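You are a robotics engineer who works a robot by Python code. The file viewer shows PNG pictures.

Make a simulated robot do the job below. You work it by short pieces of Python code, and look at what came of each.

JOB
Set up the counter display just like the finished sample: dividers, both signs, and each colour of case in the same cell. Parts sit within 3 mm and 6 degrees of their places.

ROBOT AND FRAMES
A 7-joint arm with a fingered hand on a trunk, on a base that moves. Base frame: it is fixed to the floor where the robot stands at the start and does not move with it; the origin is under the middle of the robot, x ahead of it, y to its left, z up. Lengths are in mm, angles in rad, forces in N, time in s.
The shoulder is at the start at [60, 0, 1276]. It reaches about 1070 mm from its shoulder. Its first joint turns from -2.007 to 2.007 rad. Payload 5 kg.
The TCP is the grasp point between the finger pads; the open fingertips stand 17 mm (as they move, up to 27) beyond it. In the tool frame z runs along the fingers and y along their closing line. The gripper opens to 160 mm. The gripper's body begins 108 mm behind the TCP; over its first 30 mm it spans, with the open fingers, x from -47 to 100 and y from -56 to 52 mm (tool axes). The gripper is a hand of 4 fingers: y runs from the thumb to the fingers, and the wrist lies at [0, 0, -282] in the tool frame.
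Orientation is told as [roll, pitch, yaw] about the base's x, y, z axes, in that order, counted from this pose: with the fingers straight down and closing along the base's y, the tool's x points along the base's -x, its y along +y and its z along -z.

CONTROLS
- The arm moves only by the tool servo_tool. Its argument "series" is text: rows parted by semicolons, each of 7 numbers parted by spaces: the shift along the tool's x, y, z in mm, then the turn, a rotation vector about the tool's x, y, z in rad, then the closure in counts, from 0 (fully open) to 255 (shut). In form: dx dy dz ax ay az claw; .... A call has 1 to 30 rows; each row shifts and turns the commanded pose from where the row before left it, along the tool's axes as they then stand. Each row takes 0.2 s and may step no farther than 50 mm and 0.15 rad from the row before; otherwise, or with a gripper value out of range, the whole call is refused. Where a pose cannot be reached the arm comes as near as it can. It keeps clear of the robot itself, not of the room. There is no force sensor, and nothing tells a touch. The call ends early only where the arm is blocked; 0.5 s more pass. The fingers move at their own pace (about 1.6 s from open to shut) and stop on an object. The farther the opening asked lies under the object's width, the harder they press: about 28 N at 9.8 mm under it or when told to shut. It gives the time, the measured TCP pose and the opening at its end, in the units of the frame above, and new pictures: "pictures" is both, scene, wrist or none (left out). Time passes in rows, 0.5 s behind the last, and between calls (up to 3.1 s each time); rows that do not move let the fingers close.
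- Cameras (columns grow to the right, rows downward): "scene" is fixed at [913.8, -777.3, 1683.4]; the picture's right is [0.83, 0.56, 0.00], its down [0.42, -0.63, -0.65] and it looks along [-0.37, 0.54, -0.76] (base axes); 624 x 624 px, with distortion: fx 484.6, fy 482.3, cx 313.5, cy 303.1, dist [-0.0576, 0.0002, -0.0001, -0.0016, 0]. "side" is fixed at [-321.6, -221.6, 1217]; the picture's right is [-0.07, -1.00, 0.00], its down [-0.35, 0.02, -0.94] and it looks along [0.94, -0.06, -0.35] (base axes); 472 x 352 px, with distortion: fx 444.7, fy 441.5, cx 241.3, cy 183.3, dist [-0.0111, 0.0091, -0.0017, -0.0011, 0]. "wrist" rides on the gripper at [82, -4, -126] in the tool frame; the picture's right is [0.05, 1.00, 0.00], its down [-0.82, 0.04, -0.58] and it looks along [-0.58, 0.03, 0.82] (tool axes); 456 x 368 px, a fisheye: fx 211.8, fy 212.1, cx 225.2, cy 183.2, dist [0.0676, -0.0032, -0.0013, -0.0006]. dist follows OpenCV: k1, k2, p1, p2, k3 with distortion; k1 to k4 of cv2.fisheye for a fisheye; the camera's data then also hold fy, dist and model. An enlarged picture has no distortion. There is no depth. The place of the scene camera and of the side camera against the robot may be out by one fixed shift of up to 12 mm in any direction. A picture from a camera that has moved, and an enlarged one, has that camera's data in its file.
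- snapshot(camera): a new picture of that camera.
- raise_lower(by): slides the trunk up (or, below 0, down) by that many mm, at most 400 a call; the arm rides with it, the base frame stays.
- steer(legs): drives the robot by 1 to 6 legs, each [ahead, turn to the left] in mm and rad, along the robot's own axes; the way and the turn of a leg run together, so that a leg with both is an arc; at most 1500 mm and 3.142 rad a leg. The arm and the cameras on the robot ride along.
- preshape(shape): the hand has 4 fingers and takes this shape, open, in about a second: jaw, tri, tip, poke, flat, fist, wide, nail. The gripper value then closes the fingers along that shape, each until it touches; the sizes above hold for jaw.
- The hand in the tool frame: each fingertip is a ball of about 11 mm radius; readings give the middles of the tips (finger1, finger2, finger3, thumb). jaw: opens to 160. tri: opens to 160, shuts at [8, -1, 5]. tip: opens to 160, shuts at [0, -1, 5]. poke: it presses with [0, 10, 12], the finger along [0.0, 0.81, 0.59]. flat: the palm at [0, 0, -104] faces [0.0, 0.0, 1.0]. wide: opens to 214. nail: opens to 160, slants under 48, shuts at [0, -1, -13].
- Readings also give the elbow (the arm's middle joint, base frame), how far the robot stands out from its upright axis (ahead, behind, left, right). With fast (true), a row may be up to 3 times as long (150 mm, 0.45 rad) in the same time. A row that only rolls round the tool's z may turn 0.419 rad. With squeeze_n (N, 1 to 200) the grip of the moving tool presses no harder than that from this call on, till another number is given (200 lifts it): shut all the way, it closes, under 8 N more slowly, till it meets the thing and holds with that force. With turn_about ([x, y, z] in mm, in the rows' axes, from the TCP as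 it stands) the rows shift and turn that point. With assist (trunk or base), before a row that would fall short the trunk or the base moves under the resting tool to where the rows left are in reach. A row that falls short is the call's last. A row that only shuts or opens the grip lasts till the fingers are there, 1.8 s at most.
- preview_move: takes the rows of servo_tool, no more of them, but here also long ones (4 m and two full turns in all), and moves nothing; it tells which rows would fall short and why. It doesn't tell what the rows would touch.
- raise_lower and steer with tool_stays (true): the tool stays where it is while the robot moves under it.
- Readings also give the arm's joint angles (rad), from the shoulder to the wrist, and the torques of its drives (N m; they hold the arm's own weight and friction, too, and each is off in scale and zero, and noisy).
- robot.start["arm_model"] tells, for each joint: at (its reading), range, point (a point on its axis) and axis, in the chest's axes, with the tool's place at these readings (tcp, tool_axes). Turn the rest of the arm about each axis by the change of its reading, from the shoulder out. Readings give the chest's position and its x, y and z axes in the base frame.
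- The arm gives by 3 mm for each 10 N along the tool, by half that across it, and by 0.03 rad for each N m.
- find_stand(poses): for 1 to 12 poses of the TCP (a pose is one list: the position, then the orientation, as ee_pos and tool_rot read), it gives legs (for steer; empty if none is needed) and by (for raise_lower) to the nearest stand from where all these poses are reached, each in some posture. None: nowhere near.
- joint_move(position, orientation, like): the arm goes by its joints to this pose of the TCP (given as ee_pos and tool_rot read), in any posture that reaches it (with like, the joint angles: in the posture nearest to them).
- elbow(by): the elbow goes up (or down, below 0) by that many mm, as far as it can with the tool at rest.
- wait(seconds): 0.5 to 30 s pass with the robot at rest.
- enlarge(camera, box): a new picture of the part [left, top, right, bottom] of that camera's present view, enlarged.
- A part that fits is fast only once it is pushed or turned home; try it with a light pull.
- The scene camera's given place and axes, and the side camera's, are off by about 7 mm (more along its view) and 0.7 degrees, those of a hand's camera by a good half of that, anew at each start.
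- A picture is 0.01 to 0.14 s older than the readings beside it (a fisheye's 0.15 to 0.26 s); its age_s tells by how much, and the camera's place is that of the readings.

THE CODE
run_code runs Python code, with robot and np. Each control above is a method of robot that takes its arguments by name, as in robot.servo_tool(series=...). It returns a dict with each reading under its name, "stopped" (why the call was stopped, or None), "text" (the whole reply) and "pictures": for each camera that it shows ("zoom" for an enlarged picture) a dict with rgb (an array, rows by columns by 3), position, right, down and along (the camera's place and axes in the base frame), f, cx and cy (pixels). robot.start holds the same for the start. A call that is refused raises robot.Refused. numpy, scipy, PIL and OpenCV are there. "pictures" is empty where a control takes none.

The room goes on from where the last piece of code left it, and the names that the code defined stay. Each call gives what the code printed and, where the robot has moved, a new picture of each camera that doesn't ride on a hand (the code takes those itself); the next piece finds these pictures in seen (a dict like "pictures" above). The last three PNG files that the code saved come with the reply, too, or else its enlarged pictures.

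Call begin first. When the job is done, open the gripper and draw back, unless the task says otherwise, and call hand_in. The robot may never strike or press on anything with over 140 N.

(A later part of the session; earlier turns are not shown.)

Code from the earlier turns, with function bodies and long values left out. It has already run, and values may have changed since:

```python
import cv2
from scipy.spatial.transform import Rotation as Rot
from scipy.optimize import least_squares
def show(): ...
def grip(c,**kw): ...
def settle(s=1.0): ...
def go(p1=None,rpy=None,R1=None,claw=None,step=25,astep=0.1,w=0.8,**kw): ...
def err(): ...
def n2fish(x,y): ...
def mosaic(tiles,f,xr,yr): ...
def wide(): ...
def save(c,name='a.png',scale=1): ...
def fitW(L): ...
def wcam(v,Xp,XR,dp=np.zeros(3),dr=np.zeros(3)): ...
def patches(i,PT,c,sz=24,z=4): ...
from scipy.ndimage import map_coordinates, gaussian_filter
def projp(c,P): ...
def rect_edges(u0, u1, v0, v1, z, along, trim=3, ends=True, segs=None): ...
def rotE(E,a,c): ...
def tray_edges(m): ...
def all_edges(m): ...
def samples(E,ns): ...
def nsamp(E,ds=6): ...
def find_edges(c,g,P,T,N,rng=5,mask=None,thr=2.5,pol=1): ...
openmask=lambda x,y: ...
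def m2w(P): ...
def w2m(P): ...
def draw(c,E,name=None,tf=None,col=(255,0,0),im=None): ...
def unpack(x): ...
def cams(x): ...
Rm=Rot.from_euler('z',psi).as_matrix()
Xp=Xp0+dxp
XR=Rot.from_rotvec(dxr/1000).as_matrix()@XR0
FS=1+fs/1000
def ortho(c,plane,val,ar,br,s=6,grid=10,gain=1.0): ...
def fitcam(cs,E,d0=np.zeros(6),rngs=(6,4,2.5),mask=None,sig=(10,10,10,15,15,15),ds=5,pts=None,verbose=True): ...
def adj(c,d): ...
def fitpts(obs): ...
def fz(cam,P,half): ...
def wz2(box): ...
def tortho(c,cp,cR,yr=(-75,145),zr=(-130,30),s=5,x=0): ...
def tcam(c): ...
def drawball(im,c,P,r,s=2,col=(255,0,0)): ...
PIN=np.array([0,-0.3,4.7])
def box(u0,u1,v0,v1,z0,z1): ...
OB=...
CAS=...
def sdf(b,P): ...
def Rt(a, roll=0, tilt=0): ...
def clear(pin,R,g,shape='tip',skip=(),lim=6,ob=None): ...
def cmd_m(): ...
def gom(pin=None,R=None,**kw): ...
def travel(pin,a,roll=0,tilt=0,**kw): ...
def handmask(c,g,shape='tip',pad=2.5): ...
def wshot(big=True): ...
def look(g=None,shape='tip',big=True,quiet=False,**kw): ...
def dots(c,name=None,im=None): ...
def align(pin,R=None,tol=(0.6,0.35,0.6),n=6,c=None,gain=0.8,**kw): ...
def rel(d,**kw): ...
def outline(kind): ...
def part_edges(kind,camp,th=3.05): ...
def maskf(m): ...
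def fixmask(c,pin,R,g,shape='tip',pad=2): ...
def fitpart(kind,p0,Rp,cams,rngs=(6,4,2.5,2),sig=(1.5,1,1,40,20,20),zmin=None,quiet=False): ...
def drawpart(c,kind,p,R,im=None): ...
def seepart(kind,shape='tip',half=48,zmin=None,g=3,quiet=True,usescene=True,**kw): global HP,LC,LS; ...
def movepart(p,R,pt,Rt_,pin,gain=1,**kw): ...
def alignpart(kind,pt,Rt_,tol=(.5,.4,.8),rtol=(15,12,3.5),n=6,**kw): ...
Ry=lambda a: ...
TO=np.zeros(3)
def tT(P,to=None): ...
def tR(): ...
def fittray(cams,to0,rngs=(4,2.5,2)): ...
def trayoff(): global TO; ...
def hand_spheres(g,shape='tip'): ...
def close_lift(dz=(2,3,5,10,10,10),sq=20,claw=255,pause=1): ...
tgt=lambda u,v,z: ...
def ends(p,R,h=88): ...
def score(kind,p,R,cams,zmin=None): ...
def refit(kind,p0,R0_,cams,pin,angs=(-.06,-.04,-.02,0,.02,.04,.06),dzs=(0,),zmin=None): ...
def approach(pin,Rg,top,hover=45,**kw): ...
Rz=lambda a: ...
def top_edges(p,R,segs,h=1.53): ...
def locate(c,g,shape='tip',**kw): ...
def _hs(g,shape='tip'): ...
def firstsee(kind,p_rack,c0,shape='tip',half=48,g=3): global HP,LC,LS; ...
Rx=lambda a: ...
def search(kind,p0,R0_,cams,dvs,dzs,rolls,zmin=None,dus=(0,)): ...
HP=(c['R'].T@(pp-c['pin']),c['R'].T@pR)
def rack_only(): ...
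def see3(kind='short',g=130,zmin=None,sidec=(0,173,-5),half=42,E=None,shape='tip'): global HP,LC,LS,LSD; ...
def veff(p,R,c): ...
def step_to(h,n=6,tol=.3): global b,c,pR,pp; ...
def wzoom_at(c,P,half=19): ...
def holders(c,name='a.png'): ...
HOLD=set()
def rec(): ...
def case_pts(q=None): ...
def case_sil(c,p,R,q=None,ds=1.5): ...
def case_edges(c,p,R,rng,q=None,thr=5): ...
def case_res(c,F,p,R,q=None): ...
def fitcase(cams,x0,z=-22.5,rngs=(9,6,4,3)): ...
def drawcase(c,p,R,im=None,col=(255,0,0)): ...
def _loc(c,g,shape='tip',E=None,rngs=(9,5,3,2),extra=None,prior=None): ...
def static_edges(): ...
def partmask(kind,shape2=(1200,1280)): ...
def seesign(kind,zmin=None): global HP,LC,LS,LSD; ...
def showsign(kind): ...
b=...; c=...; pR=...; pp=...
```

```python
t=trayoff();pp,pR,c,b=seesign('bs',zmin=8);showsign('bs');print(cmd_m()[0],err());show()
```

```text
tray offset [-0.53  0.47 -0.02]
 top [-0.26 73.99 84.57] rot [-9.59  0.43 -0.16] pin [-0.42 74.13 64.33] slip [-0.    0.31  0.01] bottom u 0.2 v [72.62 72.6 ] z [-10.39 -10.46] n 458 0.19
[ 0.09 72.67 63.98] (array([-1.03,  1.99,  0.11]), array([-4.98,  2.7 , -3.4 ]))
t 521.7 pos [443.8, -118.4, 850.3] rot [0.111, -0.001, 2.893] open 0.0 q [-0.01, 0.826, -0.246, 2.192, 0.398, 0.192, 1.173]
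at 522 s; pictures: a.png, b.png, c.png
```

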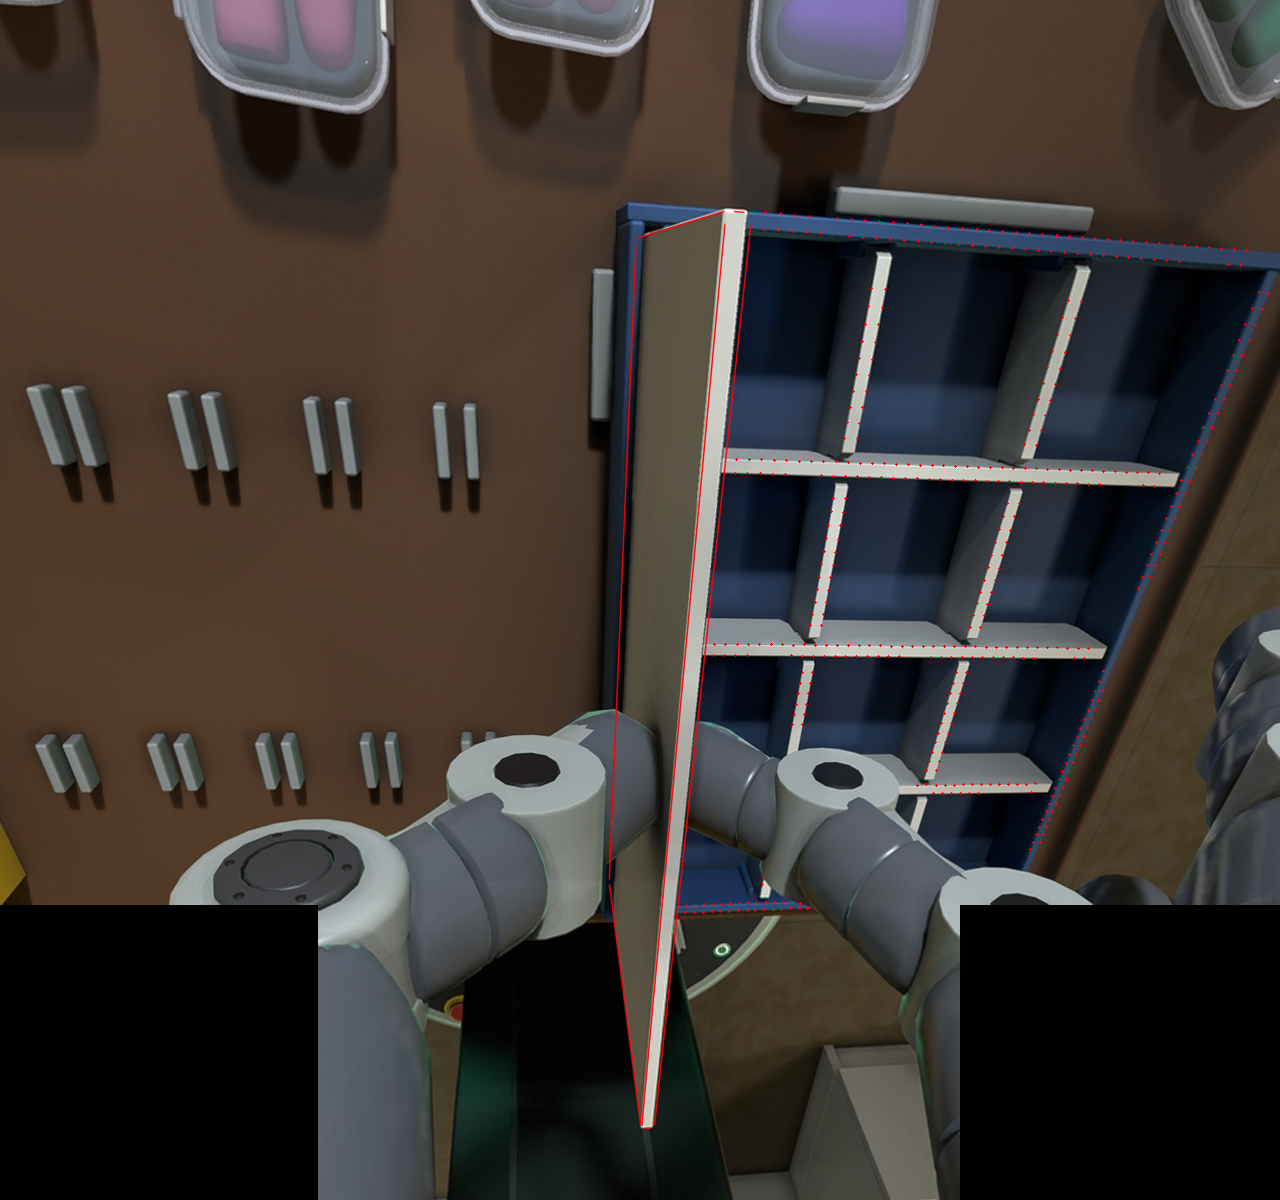

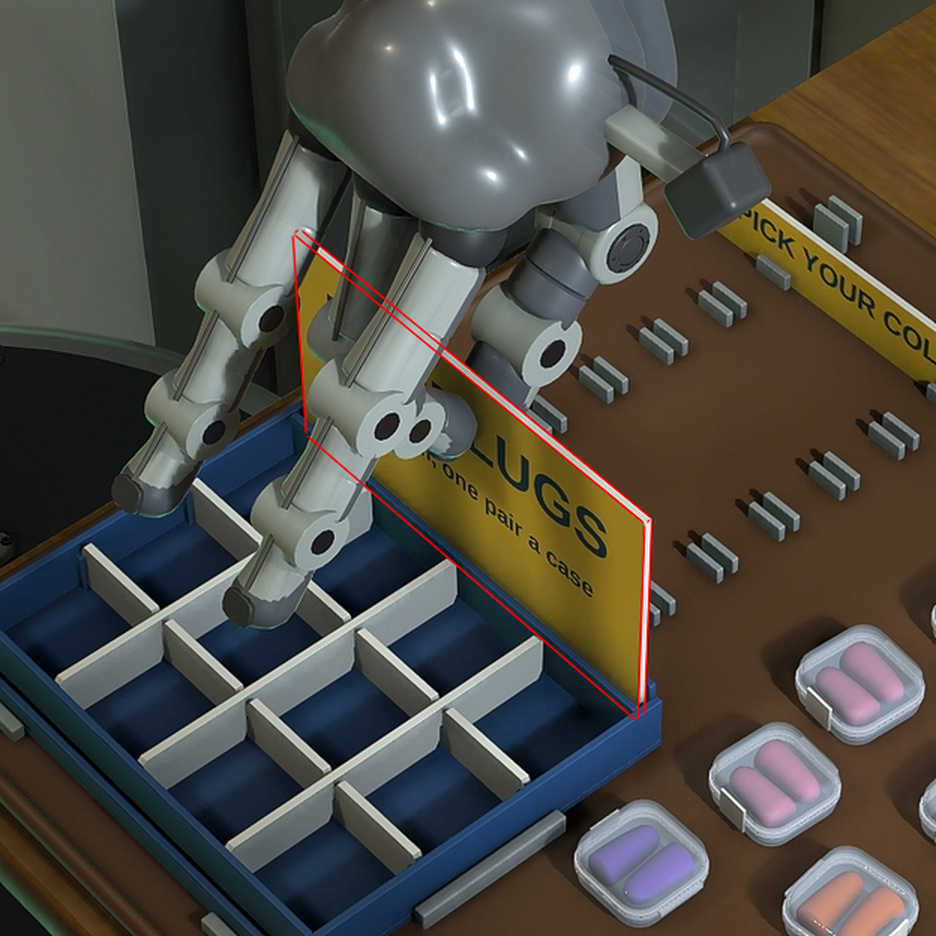

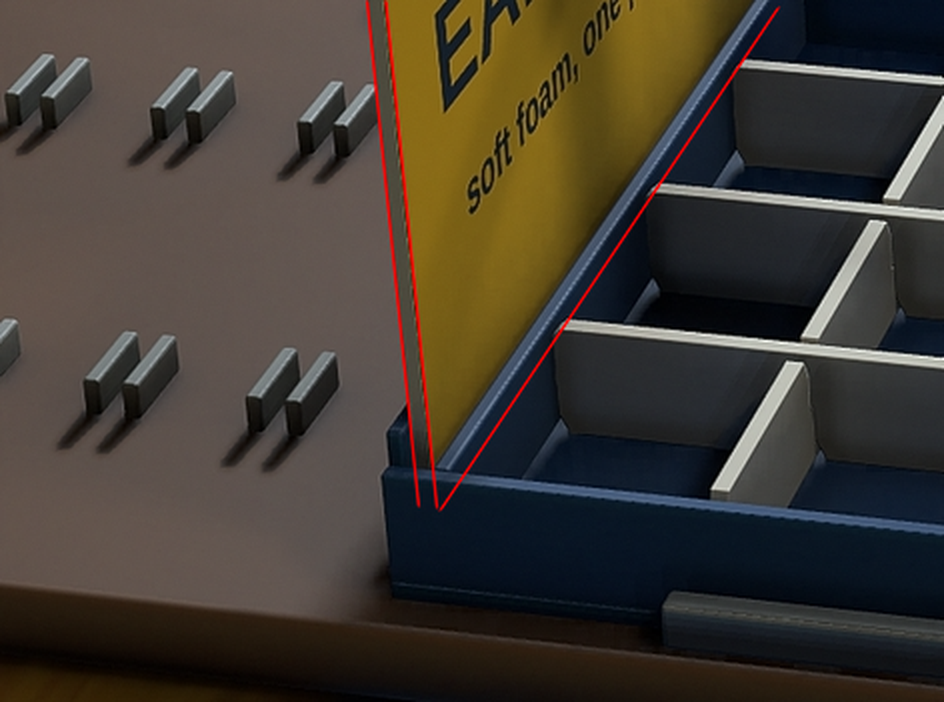

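```python
rel([0,-1.2,-1],step=2,w=0);rel([0,0,-5],step=2);pp,pR,c,b=seesign('bs',zmin=8);showsign('bs');print(cmd_m()[0],err())
```

```text
top [ 0.5  72.73 78.4 ] rot [-3.95  1.1   0.31] pin [ 0.29 72.91 58.28] slip [ 0.03 -0.    0.12] bottom u 0.9 v [71.86 71.92] z [-16.51 -16.69] n 453 0.17
[ 0.09 71.47 57.98] (array([0.26, 1.35, 0.41]), array([-4.98,  2.7 , -3.4 ]))
at 524 s; pictures: scene, side, a.png, b.png, c.png
```

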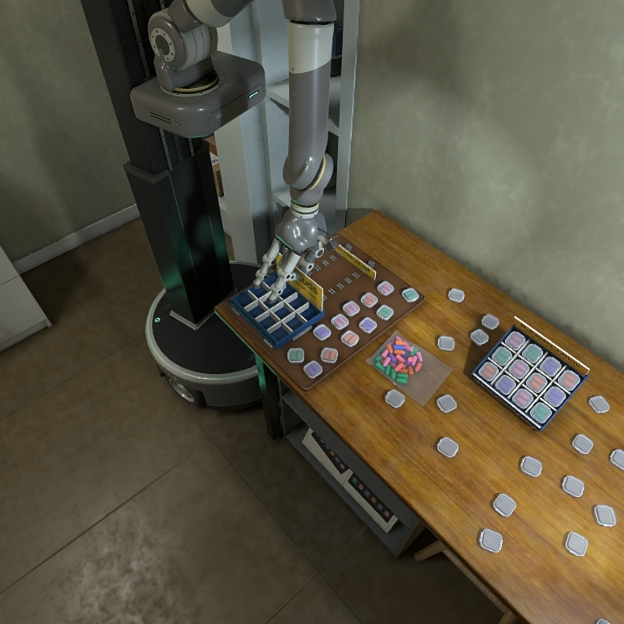

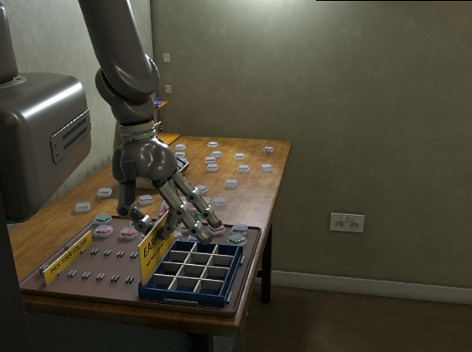

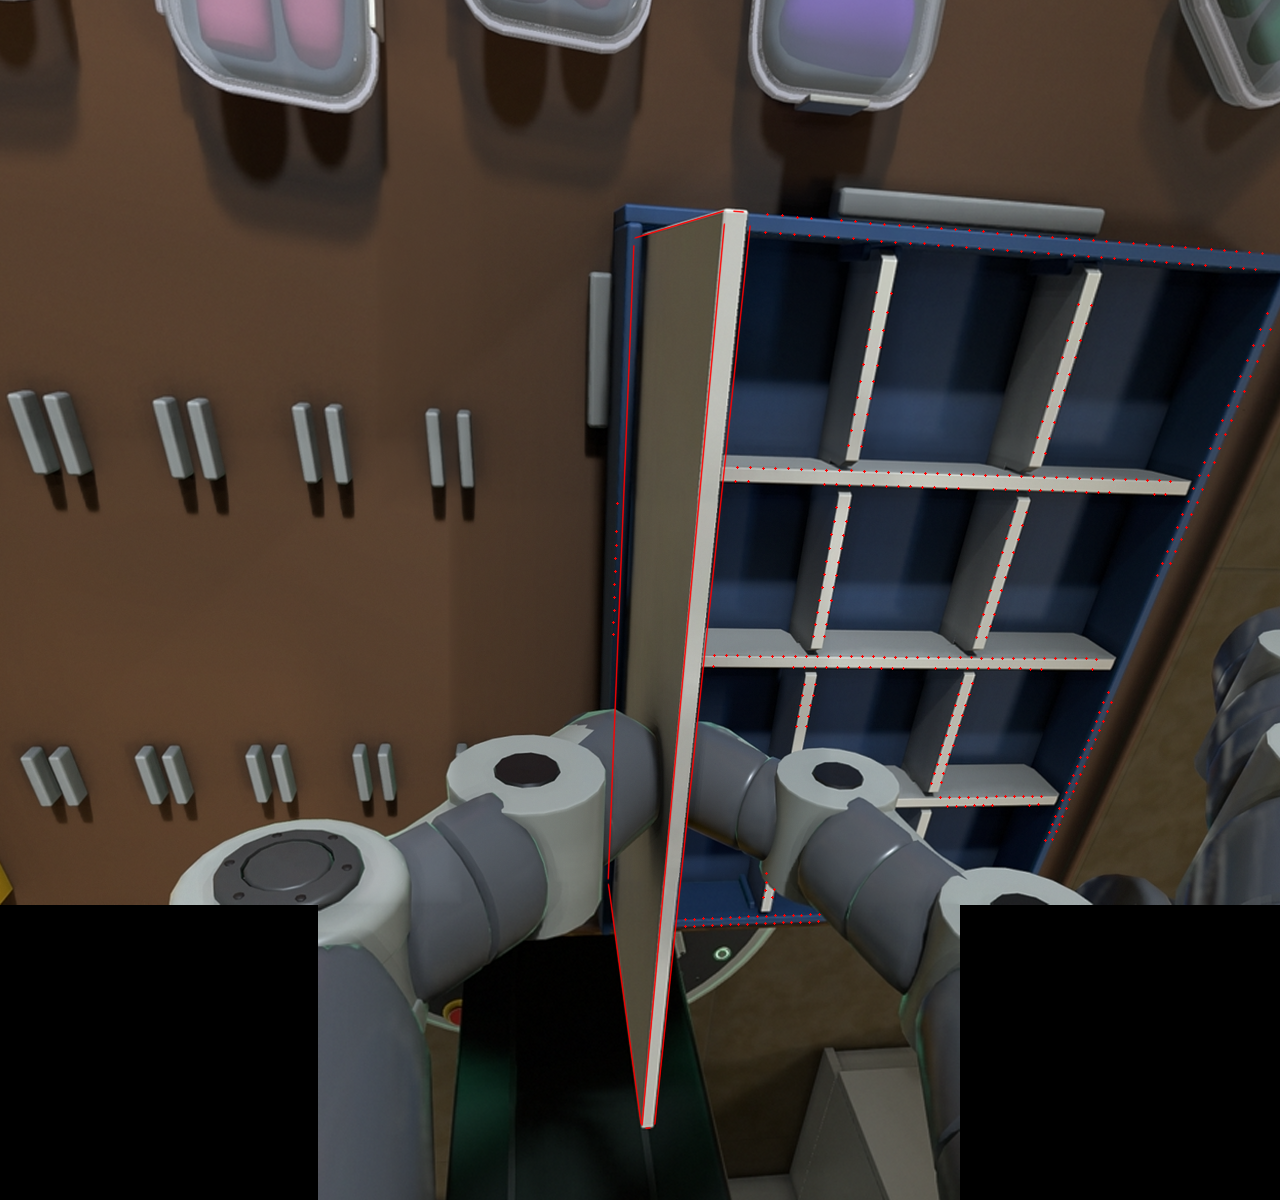

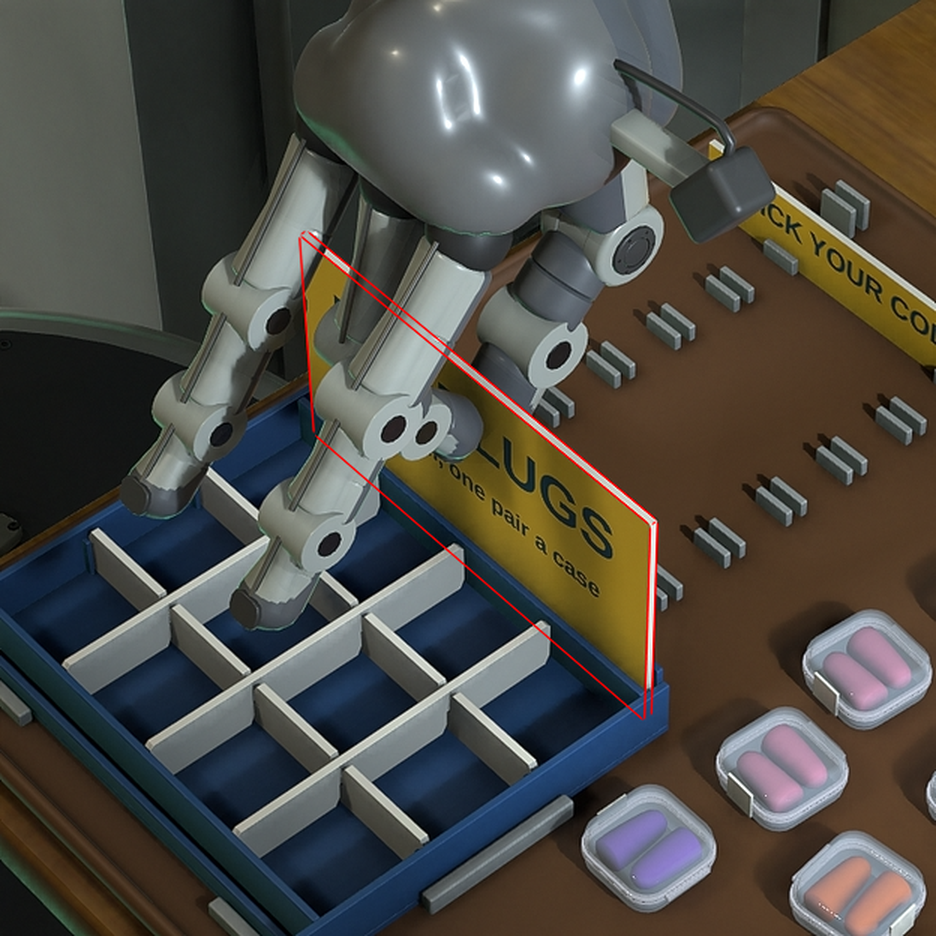

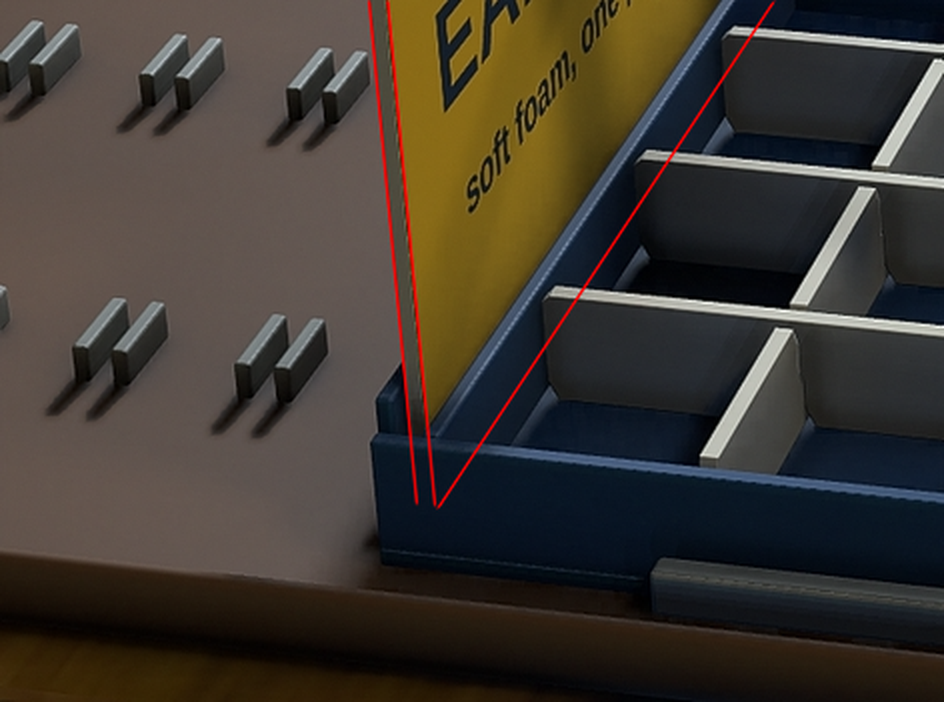

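```python
rel([-0.5,0,-2.5],step=1.5);pp,pR,c,b=seesign('bs',zmin=8)
grip(236);settle(1.0);show()
rel([0,0,20],step=4,w=0);rel([0,0,30],step=8)
s=fz('scene',m2w([0,72,25]),66);sd=fz('side',m2w([-60,72,25]),60);p_,R_=cmd_m();s['mask']=fixmask(s,p_,R_,12);sd['mask']=fixmask(sd,p_,R_,12,pad=3)
c=look(quiet=False)
pb,Rb=fitpart('bs',np.array([0,72.3,75.5]),np.eye(3),[c,s,sd],rngs=(8,5,3,2),sig=(1.5,2,1.5,30,8,8),zmin=8)
save(drawpart(c,'bs',pb,Rb),'a.png',.7);save(drawpart(s,'bs',pb,Rb),'b.png',1.5);save(drawpart(sd,'bs',pb,Rb),'c.png',2)
```

```text
top [-1.09 72.8  75.91] rot [-3.73  0.97  0.37] pin [-1.31 72.93 55.79] slip [-0.   -0.05 -0.  ] bottom u -0.7 v [71.94 72.01] z [-19.   -19.17] n 444 0.20
t 528.0 pos [443.3, -118.6, 843.3] rot [0.111, -0.001, 2.893] open 12.7 q [0.005, 0.846, -0.232, 2.187, 0.407, 0.171, 1.171]
pin [ -1.02  73.44 106.31] dev [-0.09  2.07  0.84 -2.86  2.11 -3.83] n 569 med 0.25 sd [0.07 0.06 0.04] read [-0.24 -0.46 -0.87]
part [-0.72 72.06 75.34] rot [ 2.9   1.26 -1.16] d [-0.72 -0.24 -0.16  2.9   1.26 -1.17] [135, 127, 141] [0.6, 0.33, 0.36]
at 531 s; pictures: scene, side, a.png, b.png, c.png
```

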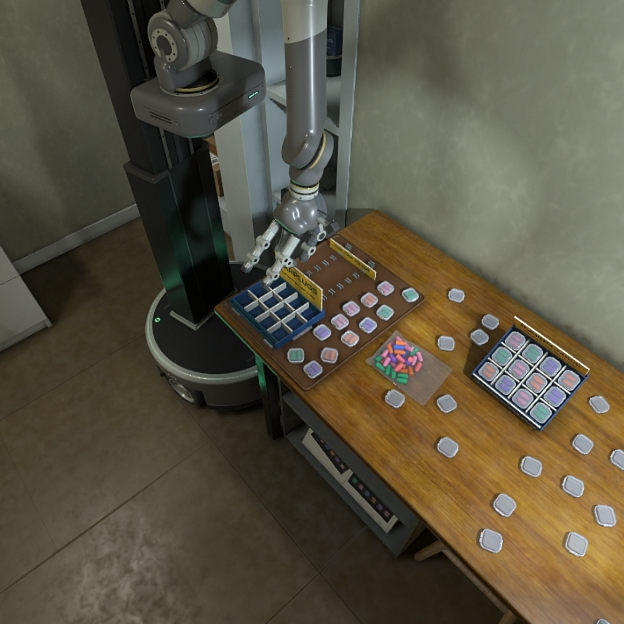

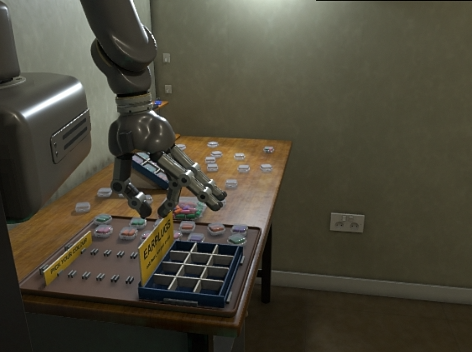

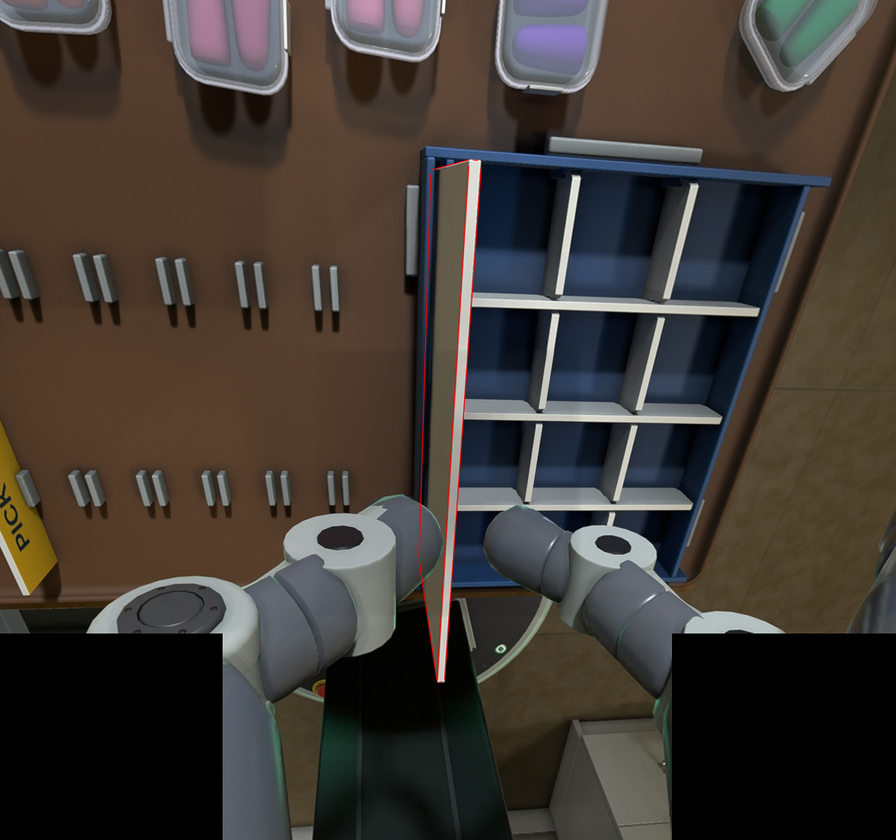

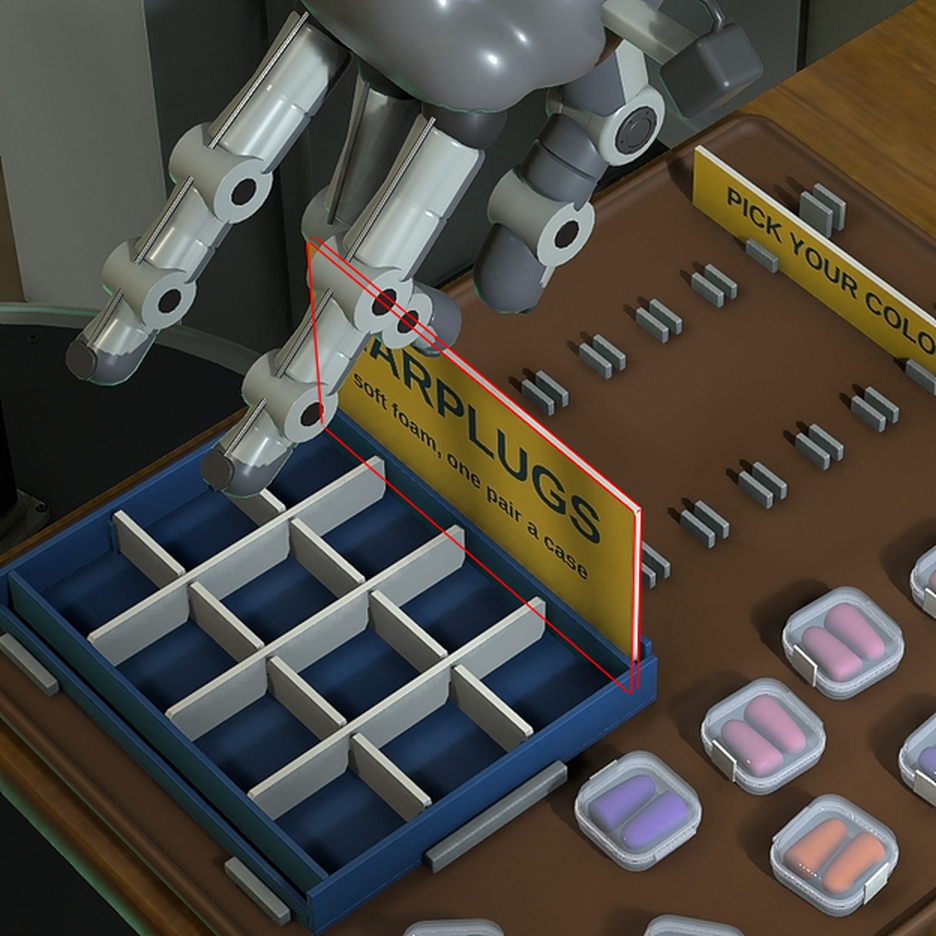

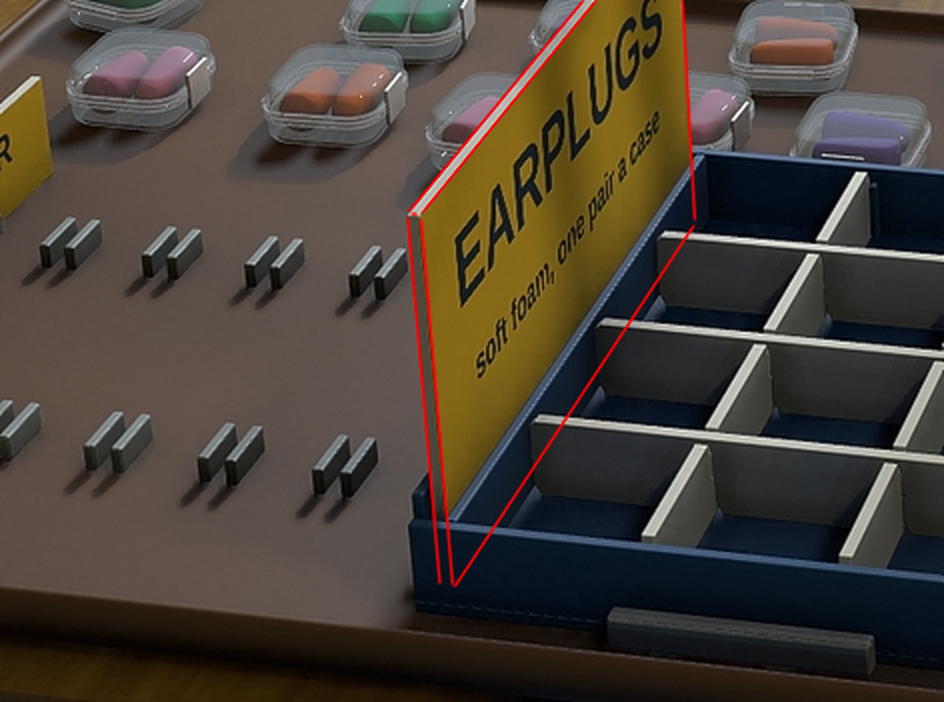

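```python
OB['bs']=box(-87,85.5,70.5,73.8,-20,75.5)
for n in ['XE','TE','RACK','EDG']:
    if n in globals(): print(n,globals()[n])
print(OB.keys())
gom([0,-62,106],step=20,w=0);gom([0,-62,50],Rt(np.pi,0),step=12)
c=look();save(dots(c),'a.png')
save(ortho(c,'z',0,(40,100),(-85,-55),s=16,grid=5,gain=1.6),'b.png')
```

```text
XE [(array([-81.76, -23.36,   0.48]), array([-49.76, -23.41,   0.39]), array([0., 1., 0.])), (array([-81.76, -20.3 ,   0.49]), array([-49.76, -20.35,   0.4 ]), array([-0., -1., -0.])), (array([-39.76, -23.43,   0.36]), array([ -4.76, -23.49,   0.26]), array([0., 1., 0.])), (array([-39.76, -20.37,   0.37]), array([ -4.76, -20.43,   0.27]), array([-0., -1., -0.])), (array([  5.24, -23.5 ,   0.24]), array([ 40.24, -23.56,   0.14]), array([0., 1., 0.])), (array([  5.24, -20.44,   0.24]), array([ 40.24, -20.5 ,   0.15]), array([-0., -1., -0.])), (array([ 50.24, -23.57,   0.11]), array([ 82.24, -23.62,   0.02]), array([0., 1., 0.])), (array([ 50.24, -20.51,   0.12]), array([ 82.24, -20.56,   0.03]), array([-0., -1., -0.])), (array([-81.97,  21.82,   0.27]), array([-49.97,  21.8 ,   0.11]), array([0., 1., 0.])), (array([-81.97,  24.88,   0.28]), array([-49.97,  24.86,   0.13]), array([-0., -1., -0.])), (array([-39.97,  21.79,   0.06]), array([-4.97, 21.76, -0.11]), array([0., 1., 0.])), (array([-39.97,  24.85,   0.08]), array([-4.97, 24.82, -0.1 ]), array([-0., -1., -0.])), (array([ 5.03, 21.76, -0.16]), array([40.03, 21.73, -0.34]), array([0., 1., 0.])), (array([ 5.03, 24.82, -0.15]), array([40.03, 24.79, -0.32]), array([-0., -1., -0.])), (array([50.03, 21.72, -0.39]), array([82.03, 21.7 , -0.55]), array([0., 1., 0.])), (array([50.03, 24.78, -0.37]), array([82.03, 24.76, -0.53]), array([-0., -1., -0.])), (array([-1.62, 60.8 ,  0.3 ]), array([ -1.94, -59.19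,   0.38]), array([ 1., -0., -0.])), (array([ 1.44, 60.8 ,  0.29]), array([  1.12, -59.2 ,   0.37]), array([-1.,  0.,  0.])), (array([-46.27,  60.81,   0.43]), array([-46.5 , -59.19,   0.52]), array([ 1., -0., -0.])), (array([-43.21,  60.8 ,   0.42]), array([-43.44, -59.2 ,   0.51]), array([-1.,  0.,  0.])), (array([43.3 , 60.24,  0.5 ]), array([ 43.87, -59.76,   0.48]), array([ 1.  ,  0.  , -0.05])), (array([46.35, 60.25,  0.35]), array([ 46.93, -59.75,   0.34]), array([-1.  , -0.  ,  0.05]))]
RACK {'ss'}
dict_keys(['mat', 'floor', 'wl', 'wr', 'wro', 'wri', 'wfi', 'rimR', 'rimL', 'rimF', 'rimB', 'stopR', 'ss', 'P1', 'O1', 'P2', 'P3', 'V1', 'G1', 'G2', 'G3', 'V2', 'O2', 'O3', 'V3', 'L1', 'L2', 'S0', 'S-45', 'S45', 'bs'])
pin [  0.32 -61.06  49.82] dev [ 0.54  0.85 -0.18 -3.36  0.09 -0.57] n 563 med 0.23 sd [0.03 0.03 0.04] read [-0.39 -0.47  0.33]
at 535 s; pictures: scene, side, a.png, b.png
```

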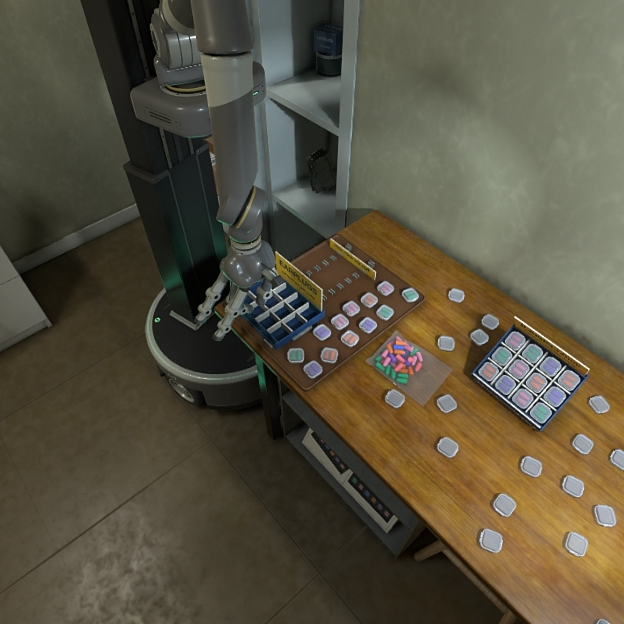

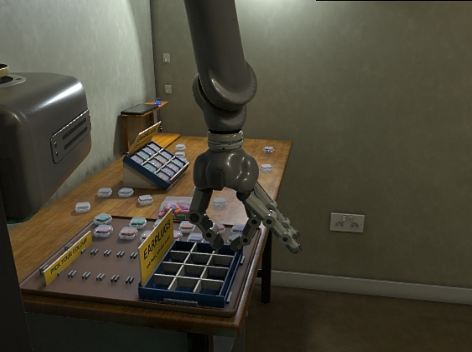

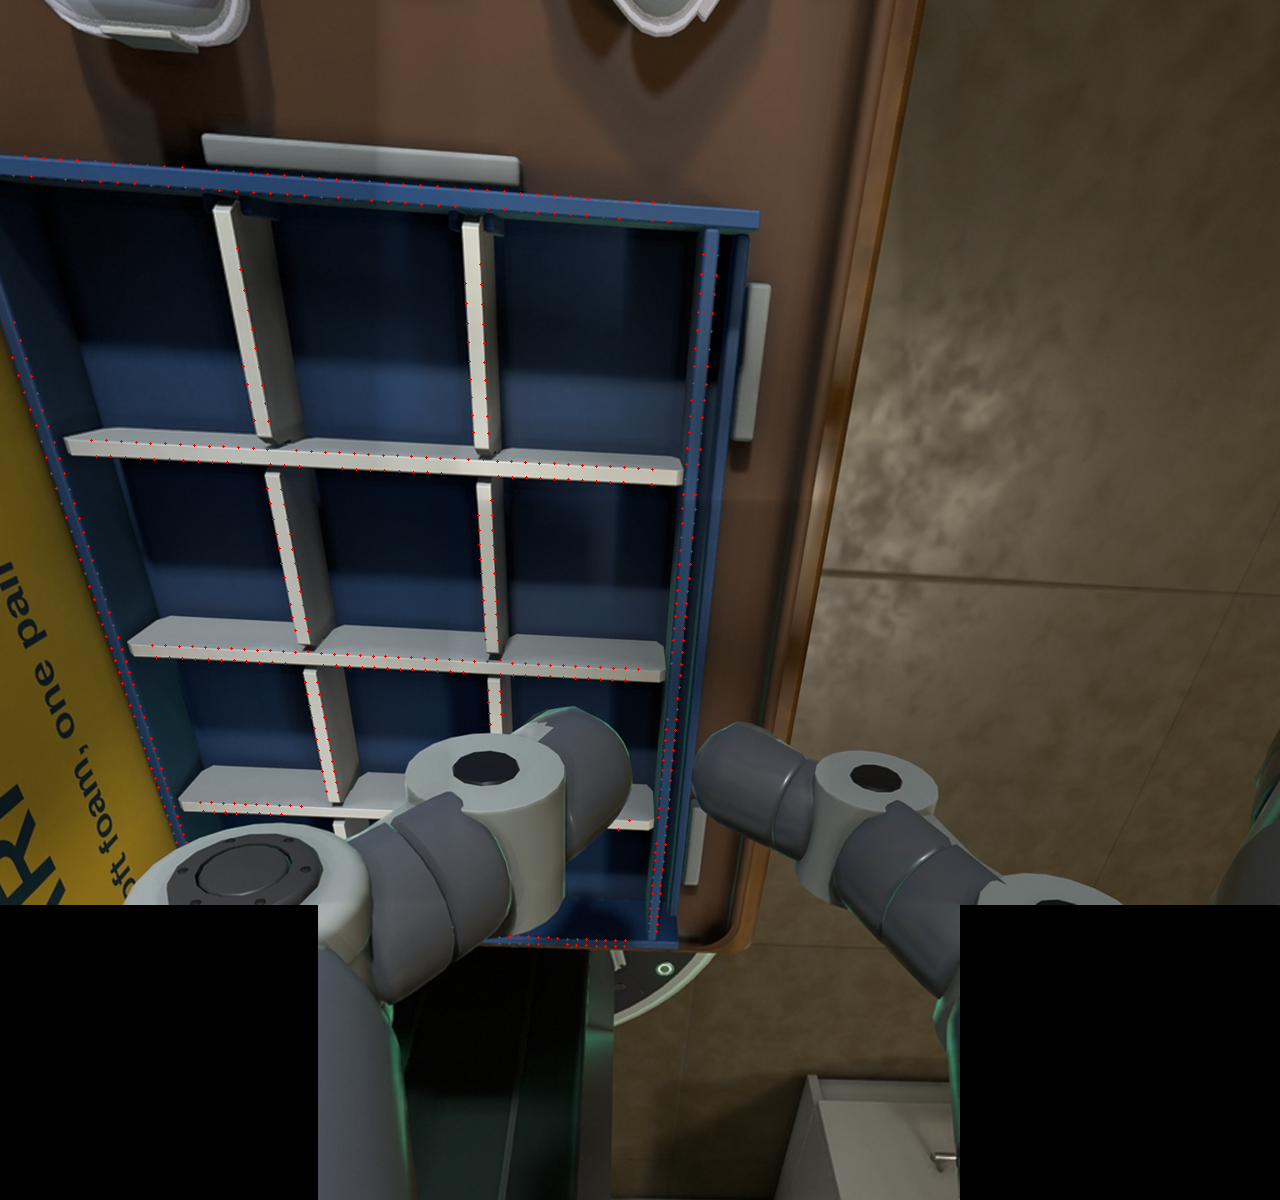

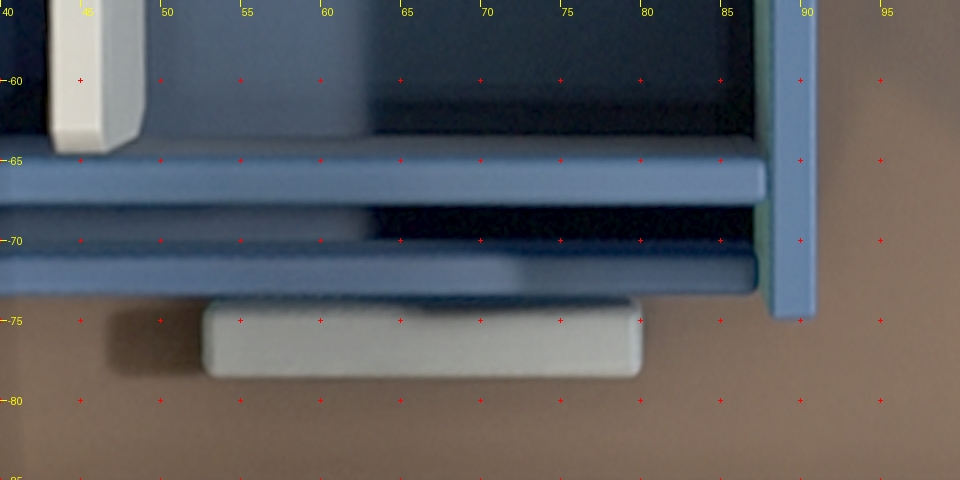

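```python
def hidden(cp,P,keys=None,pad=1.5):
    # P (mat frame) hidden from camera cp by boxes in OB
    h=np.zeros(len(P),bool)
    for k,(c0,hh,a,r) in OB.items():
        if not (k in('bs','ss') or k in CAS): continue
        if keys is not None and k not in keys: continue
        Rk=Rz(a);o=(cp-c0)@Rk;Q=(P-c0)@Rk;d=Q-o;H=hh+pad
        inside=np.all(np.abs(Q)<H+.5,1)
        with np.errstate(divide='ignore',invalid='ignore'):
            t1=(-H-o)/d;t2=(H-o)/d
        tn=np.minimum(t1,t2).max(1);tf=np.maximum(t1,t2).min(1)
        hit=(tn<tf)&(tn<1)&(tf>0)
        if k in('bs','ss'): hit&=~(inside&(Q[:,2]>hh[2]-2))
        h|=hit
    return h
def _loc(c,g,shape='tip',E=None,rngs=(9,5,3,2),extra=None,prior=None):
    if 'm_' not in c:
        c['m_']=handmask(c,g,shape)|(cv2.dilate((c['rgb'].max(2)==0).astype(np.uint8),np.ones((19,19),np.uint8)));c['b_']=gaussian_filter(c['rgb'][...,2].astype(np.float32),0.6)
    m=c['m_'] if extra is None else c['m_']|extra
    E=static_edges() if E is None else E
    P,T,N=samples(E,nsamp(E,3));k=~hidden(w2m(c['position']),P);P,T,N=P[k],T[k],N[k];P=m2w(P);T=T@Rm.T;N=N@Rm.T
    d0=np.r_[(c['tp']-c['cp'])*0.7,0,0,0];d=d0.copy() if prior is None else prior.copy()
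    mk=lambda d:dict(wcam(c,Xp,XR,d[:3],d[3:]/1000))
    for rng in rngs:
        ok,q,n,o=find_edges(mk(d),c['b_'],P,T,N,rng,maskf(m))
        def res(d):
            r=np.sum((projp(mk(d),P[ok])-q[ok])*n[ok],1)
            return np.r_[r/np.sqrt(1+(r/.6)**2)**.8,(d-d0)/np.array([.6,.6,.6,2.5,2.5,2.5])*1.0]
        s=least_squares(res,d,max_nfev=15);d=s.x
    cc=mk(d);R=Rot.from_rotvec(d[3:]/1000).as_matrix()@c['cR'];p=c['cp']+d[:3]
    cc.update(pin=w2m(p+R@PIN),R=Rm.T@R,tp_=p,tR_=R,d=d,mask=m,q=q[ok],n_ok=int(ok.sum()),med=float(np.median(np.abs(o[ok]))) if ok.any() else 9,sd=np.sqrt(np.diag(np.linalg.inv(s.jac.T@s.jac)))*.5)
    return cc
print(HOLD,OB['ss'])
Rg=Rt(np.pi,-0.1);print(clear(np.array([11,260.1,2.8]),Rg,12,lim=10),clear(np.array([11,-70,9.5]),Rg,3,'tip2',lim=10))
gom([0,-62,125],Rg,step=20,w=0);gom([11,260,125],step=30,w=0);gom([11,260.1,52],step=20)
c=look();save(dots(c),'a.png')
```

```text
set() (array([  0. , 260.1,  -7.5]), array([86. ,  1.5, 15. ]), 0.0, 0.0)
{'mat': (9.3, 'thumbnail'), 'ss': (4.5, 'thumb')} {'wfi': (0.8, 'thumb'), 'S0': (0.8, 'thumb')}
pin [ 10.99 260.82  51.47] dev [ 0.17  0.72 -0.53 -2.34  0.86 -2.57] n 120 med 0.15 sd [0.06 0.04 0.2 ] read [-0.45 -0.54  0.89]
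at 542 s; pictures: scene, side, a.png
```

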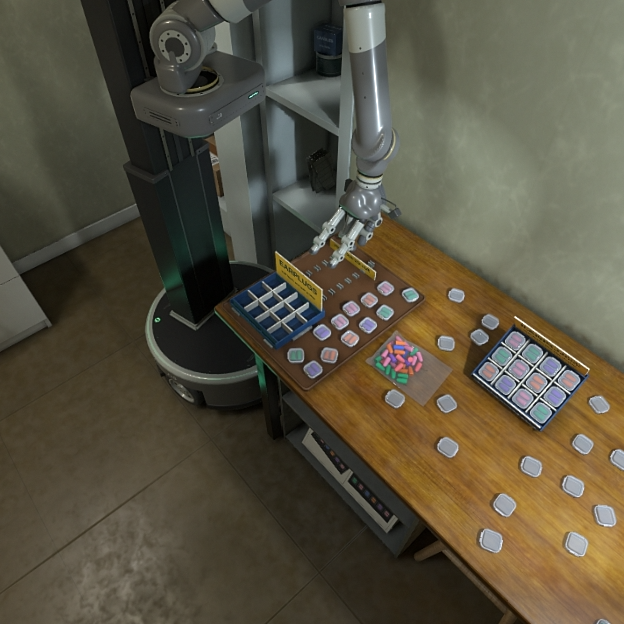

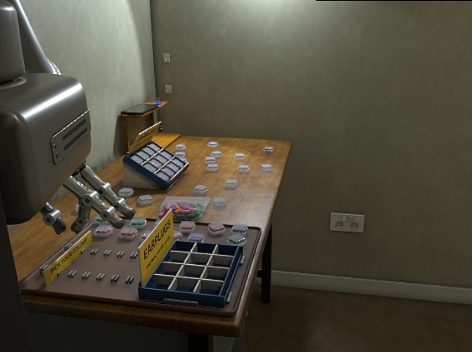

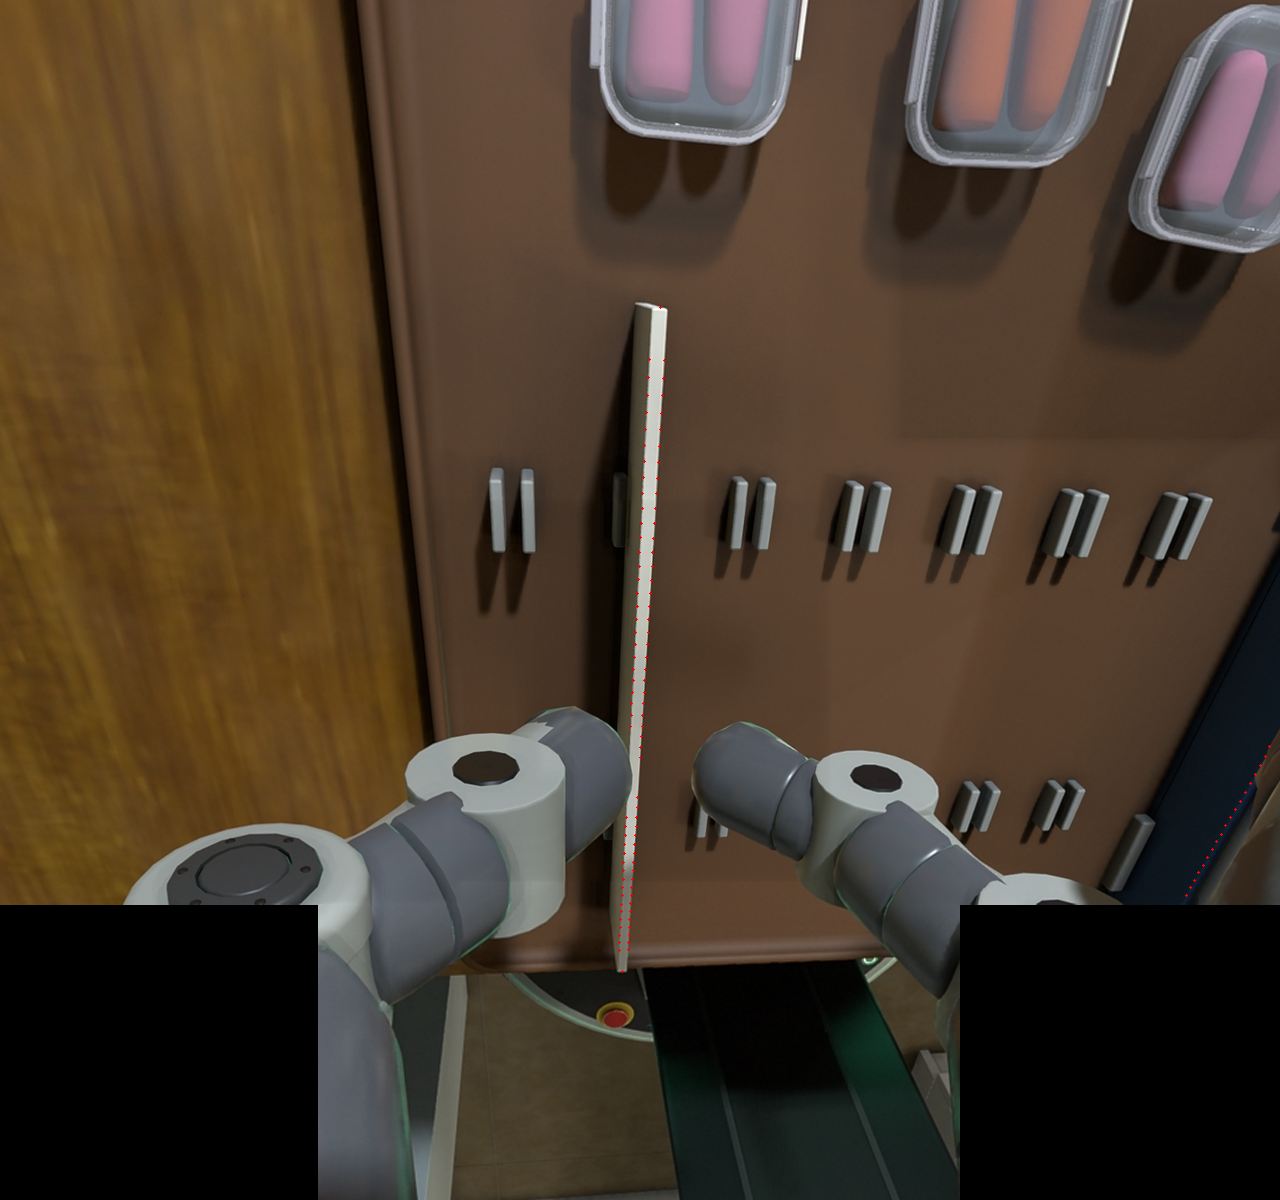

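```python
HOLD.update({'s1','l1','s2','l2','s3'})
c=look();
gom([11,260.1,7.3+16.5],Rg,step=8);c=align([11,260.1,23.8],Rg,tol=(1,.7,1.5),n=3)
rel([0,0,-11],step=3);c=align([11,260.1,12.8],Rg,tol=(1,.5,1),n=3)
save(dots(c),'a.png');save(fz('scene',m2w([11,260,5]),35),'b.png',1.3)
```

```text
pin [ 11.46 260.71  51.1 ] dev [ 0.61  0.48 -0.9  -0.8   0.81 -2.86] n 255 med 0.20 sd [0.06 0.03 0.1 ] read [-0.02 -0.78  0.51]
aligned 1 pin [ 10.72 259.91  23.54] err [0.28 0.19 0.26] rot [1.58 1.78 1.98] n 185 med 0.15
aligned 2 pin [ 11.11 259.92  12.63] err [-0.11  0.18  0.17] rot [1.06 0.66 2.35] n 171 med 0.17
at 550 s; pictures: scene, side, a.png, b.png
```

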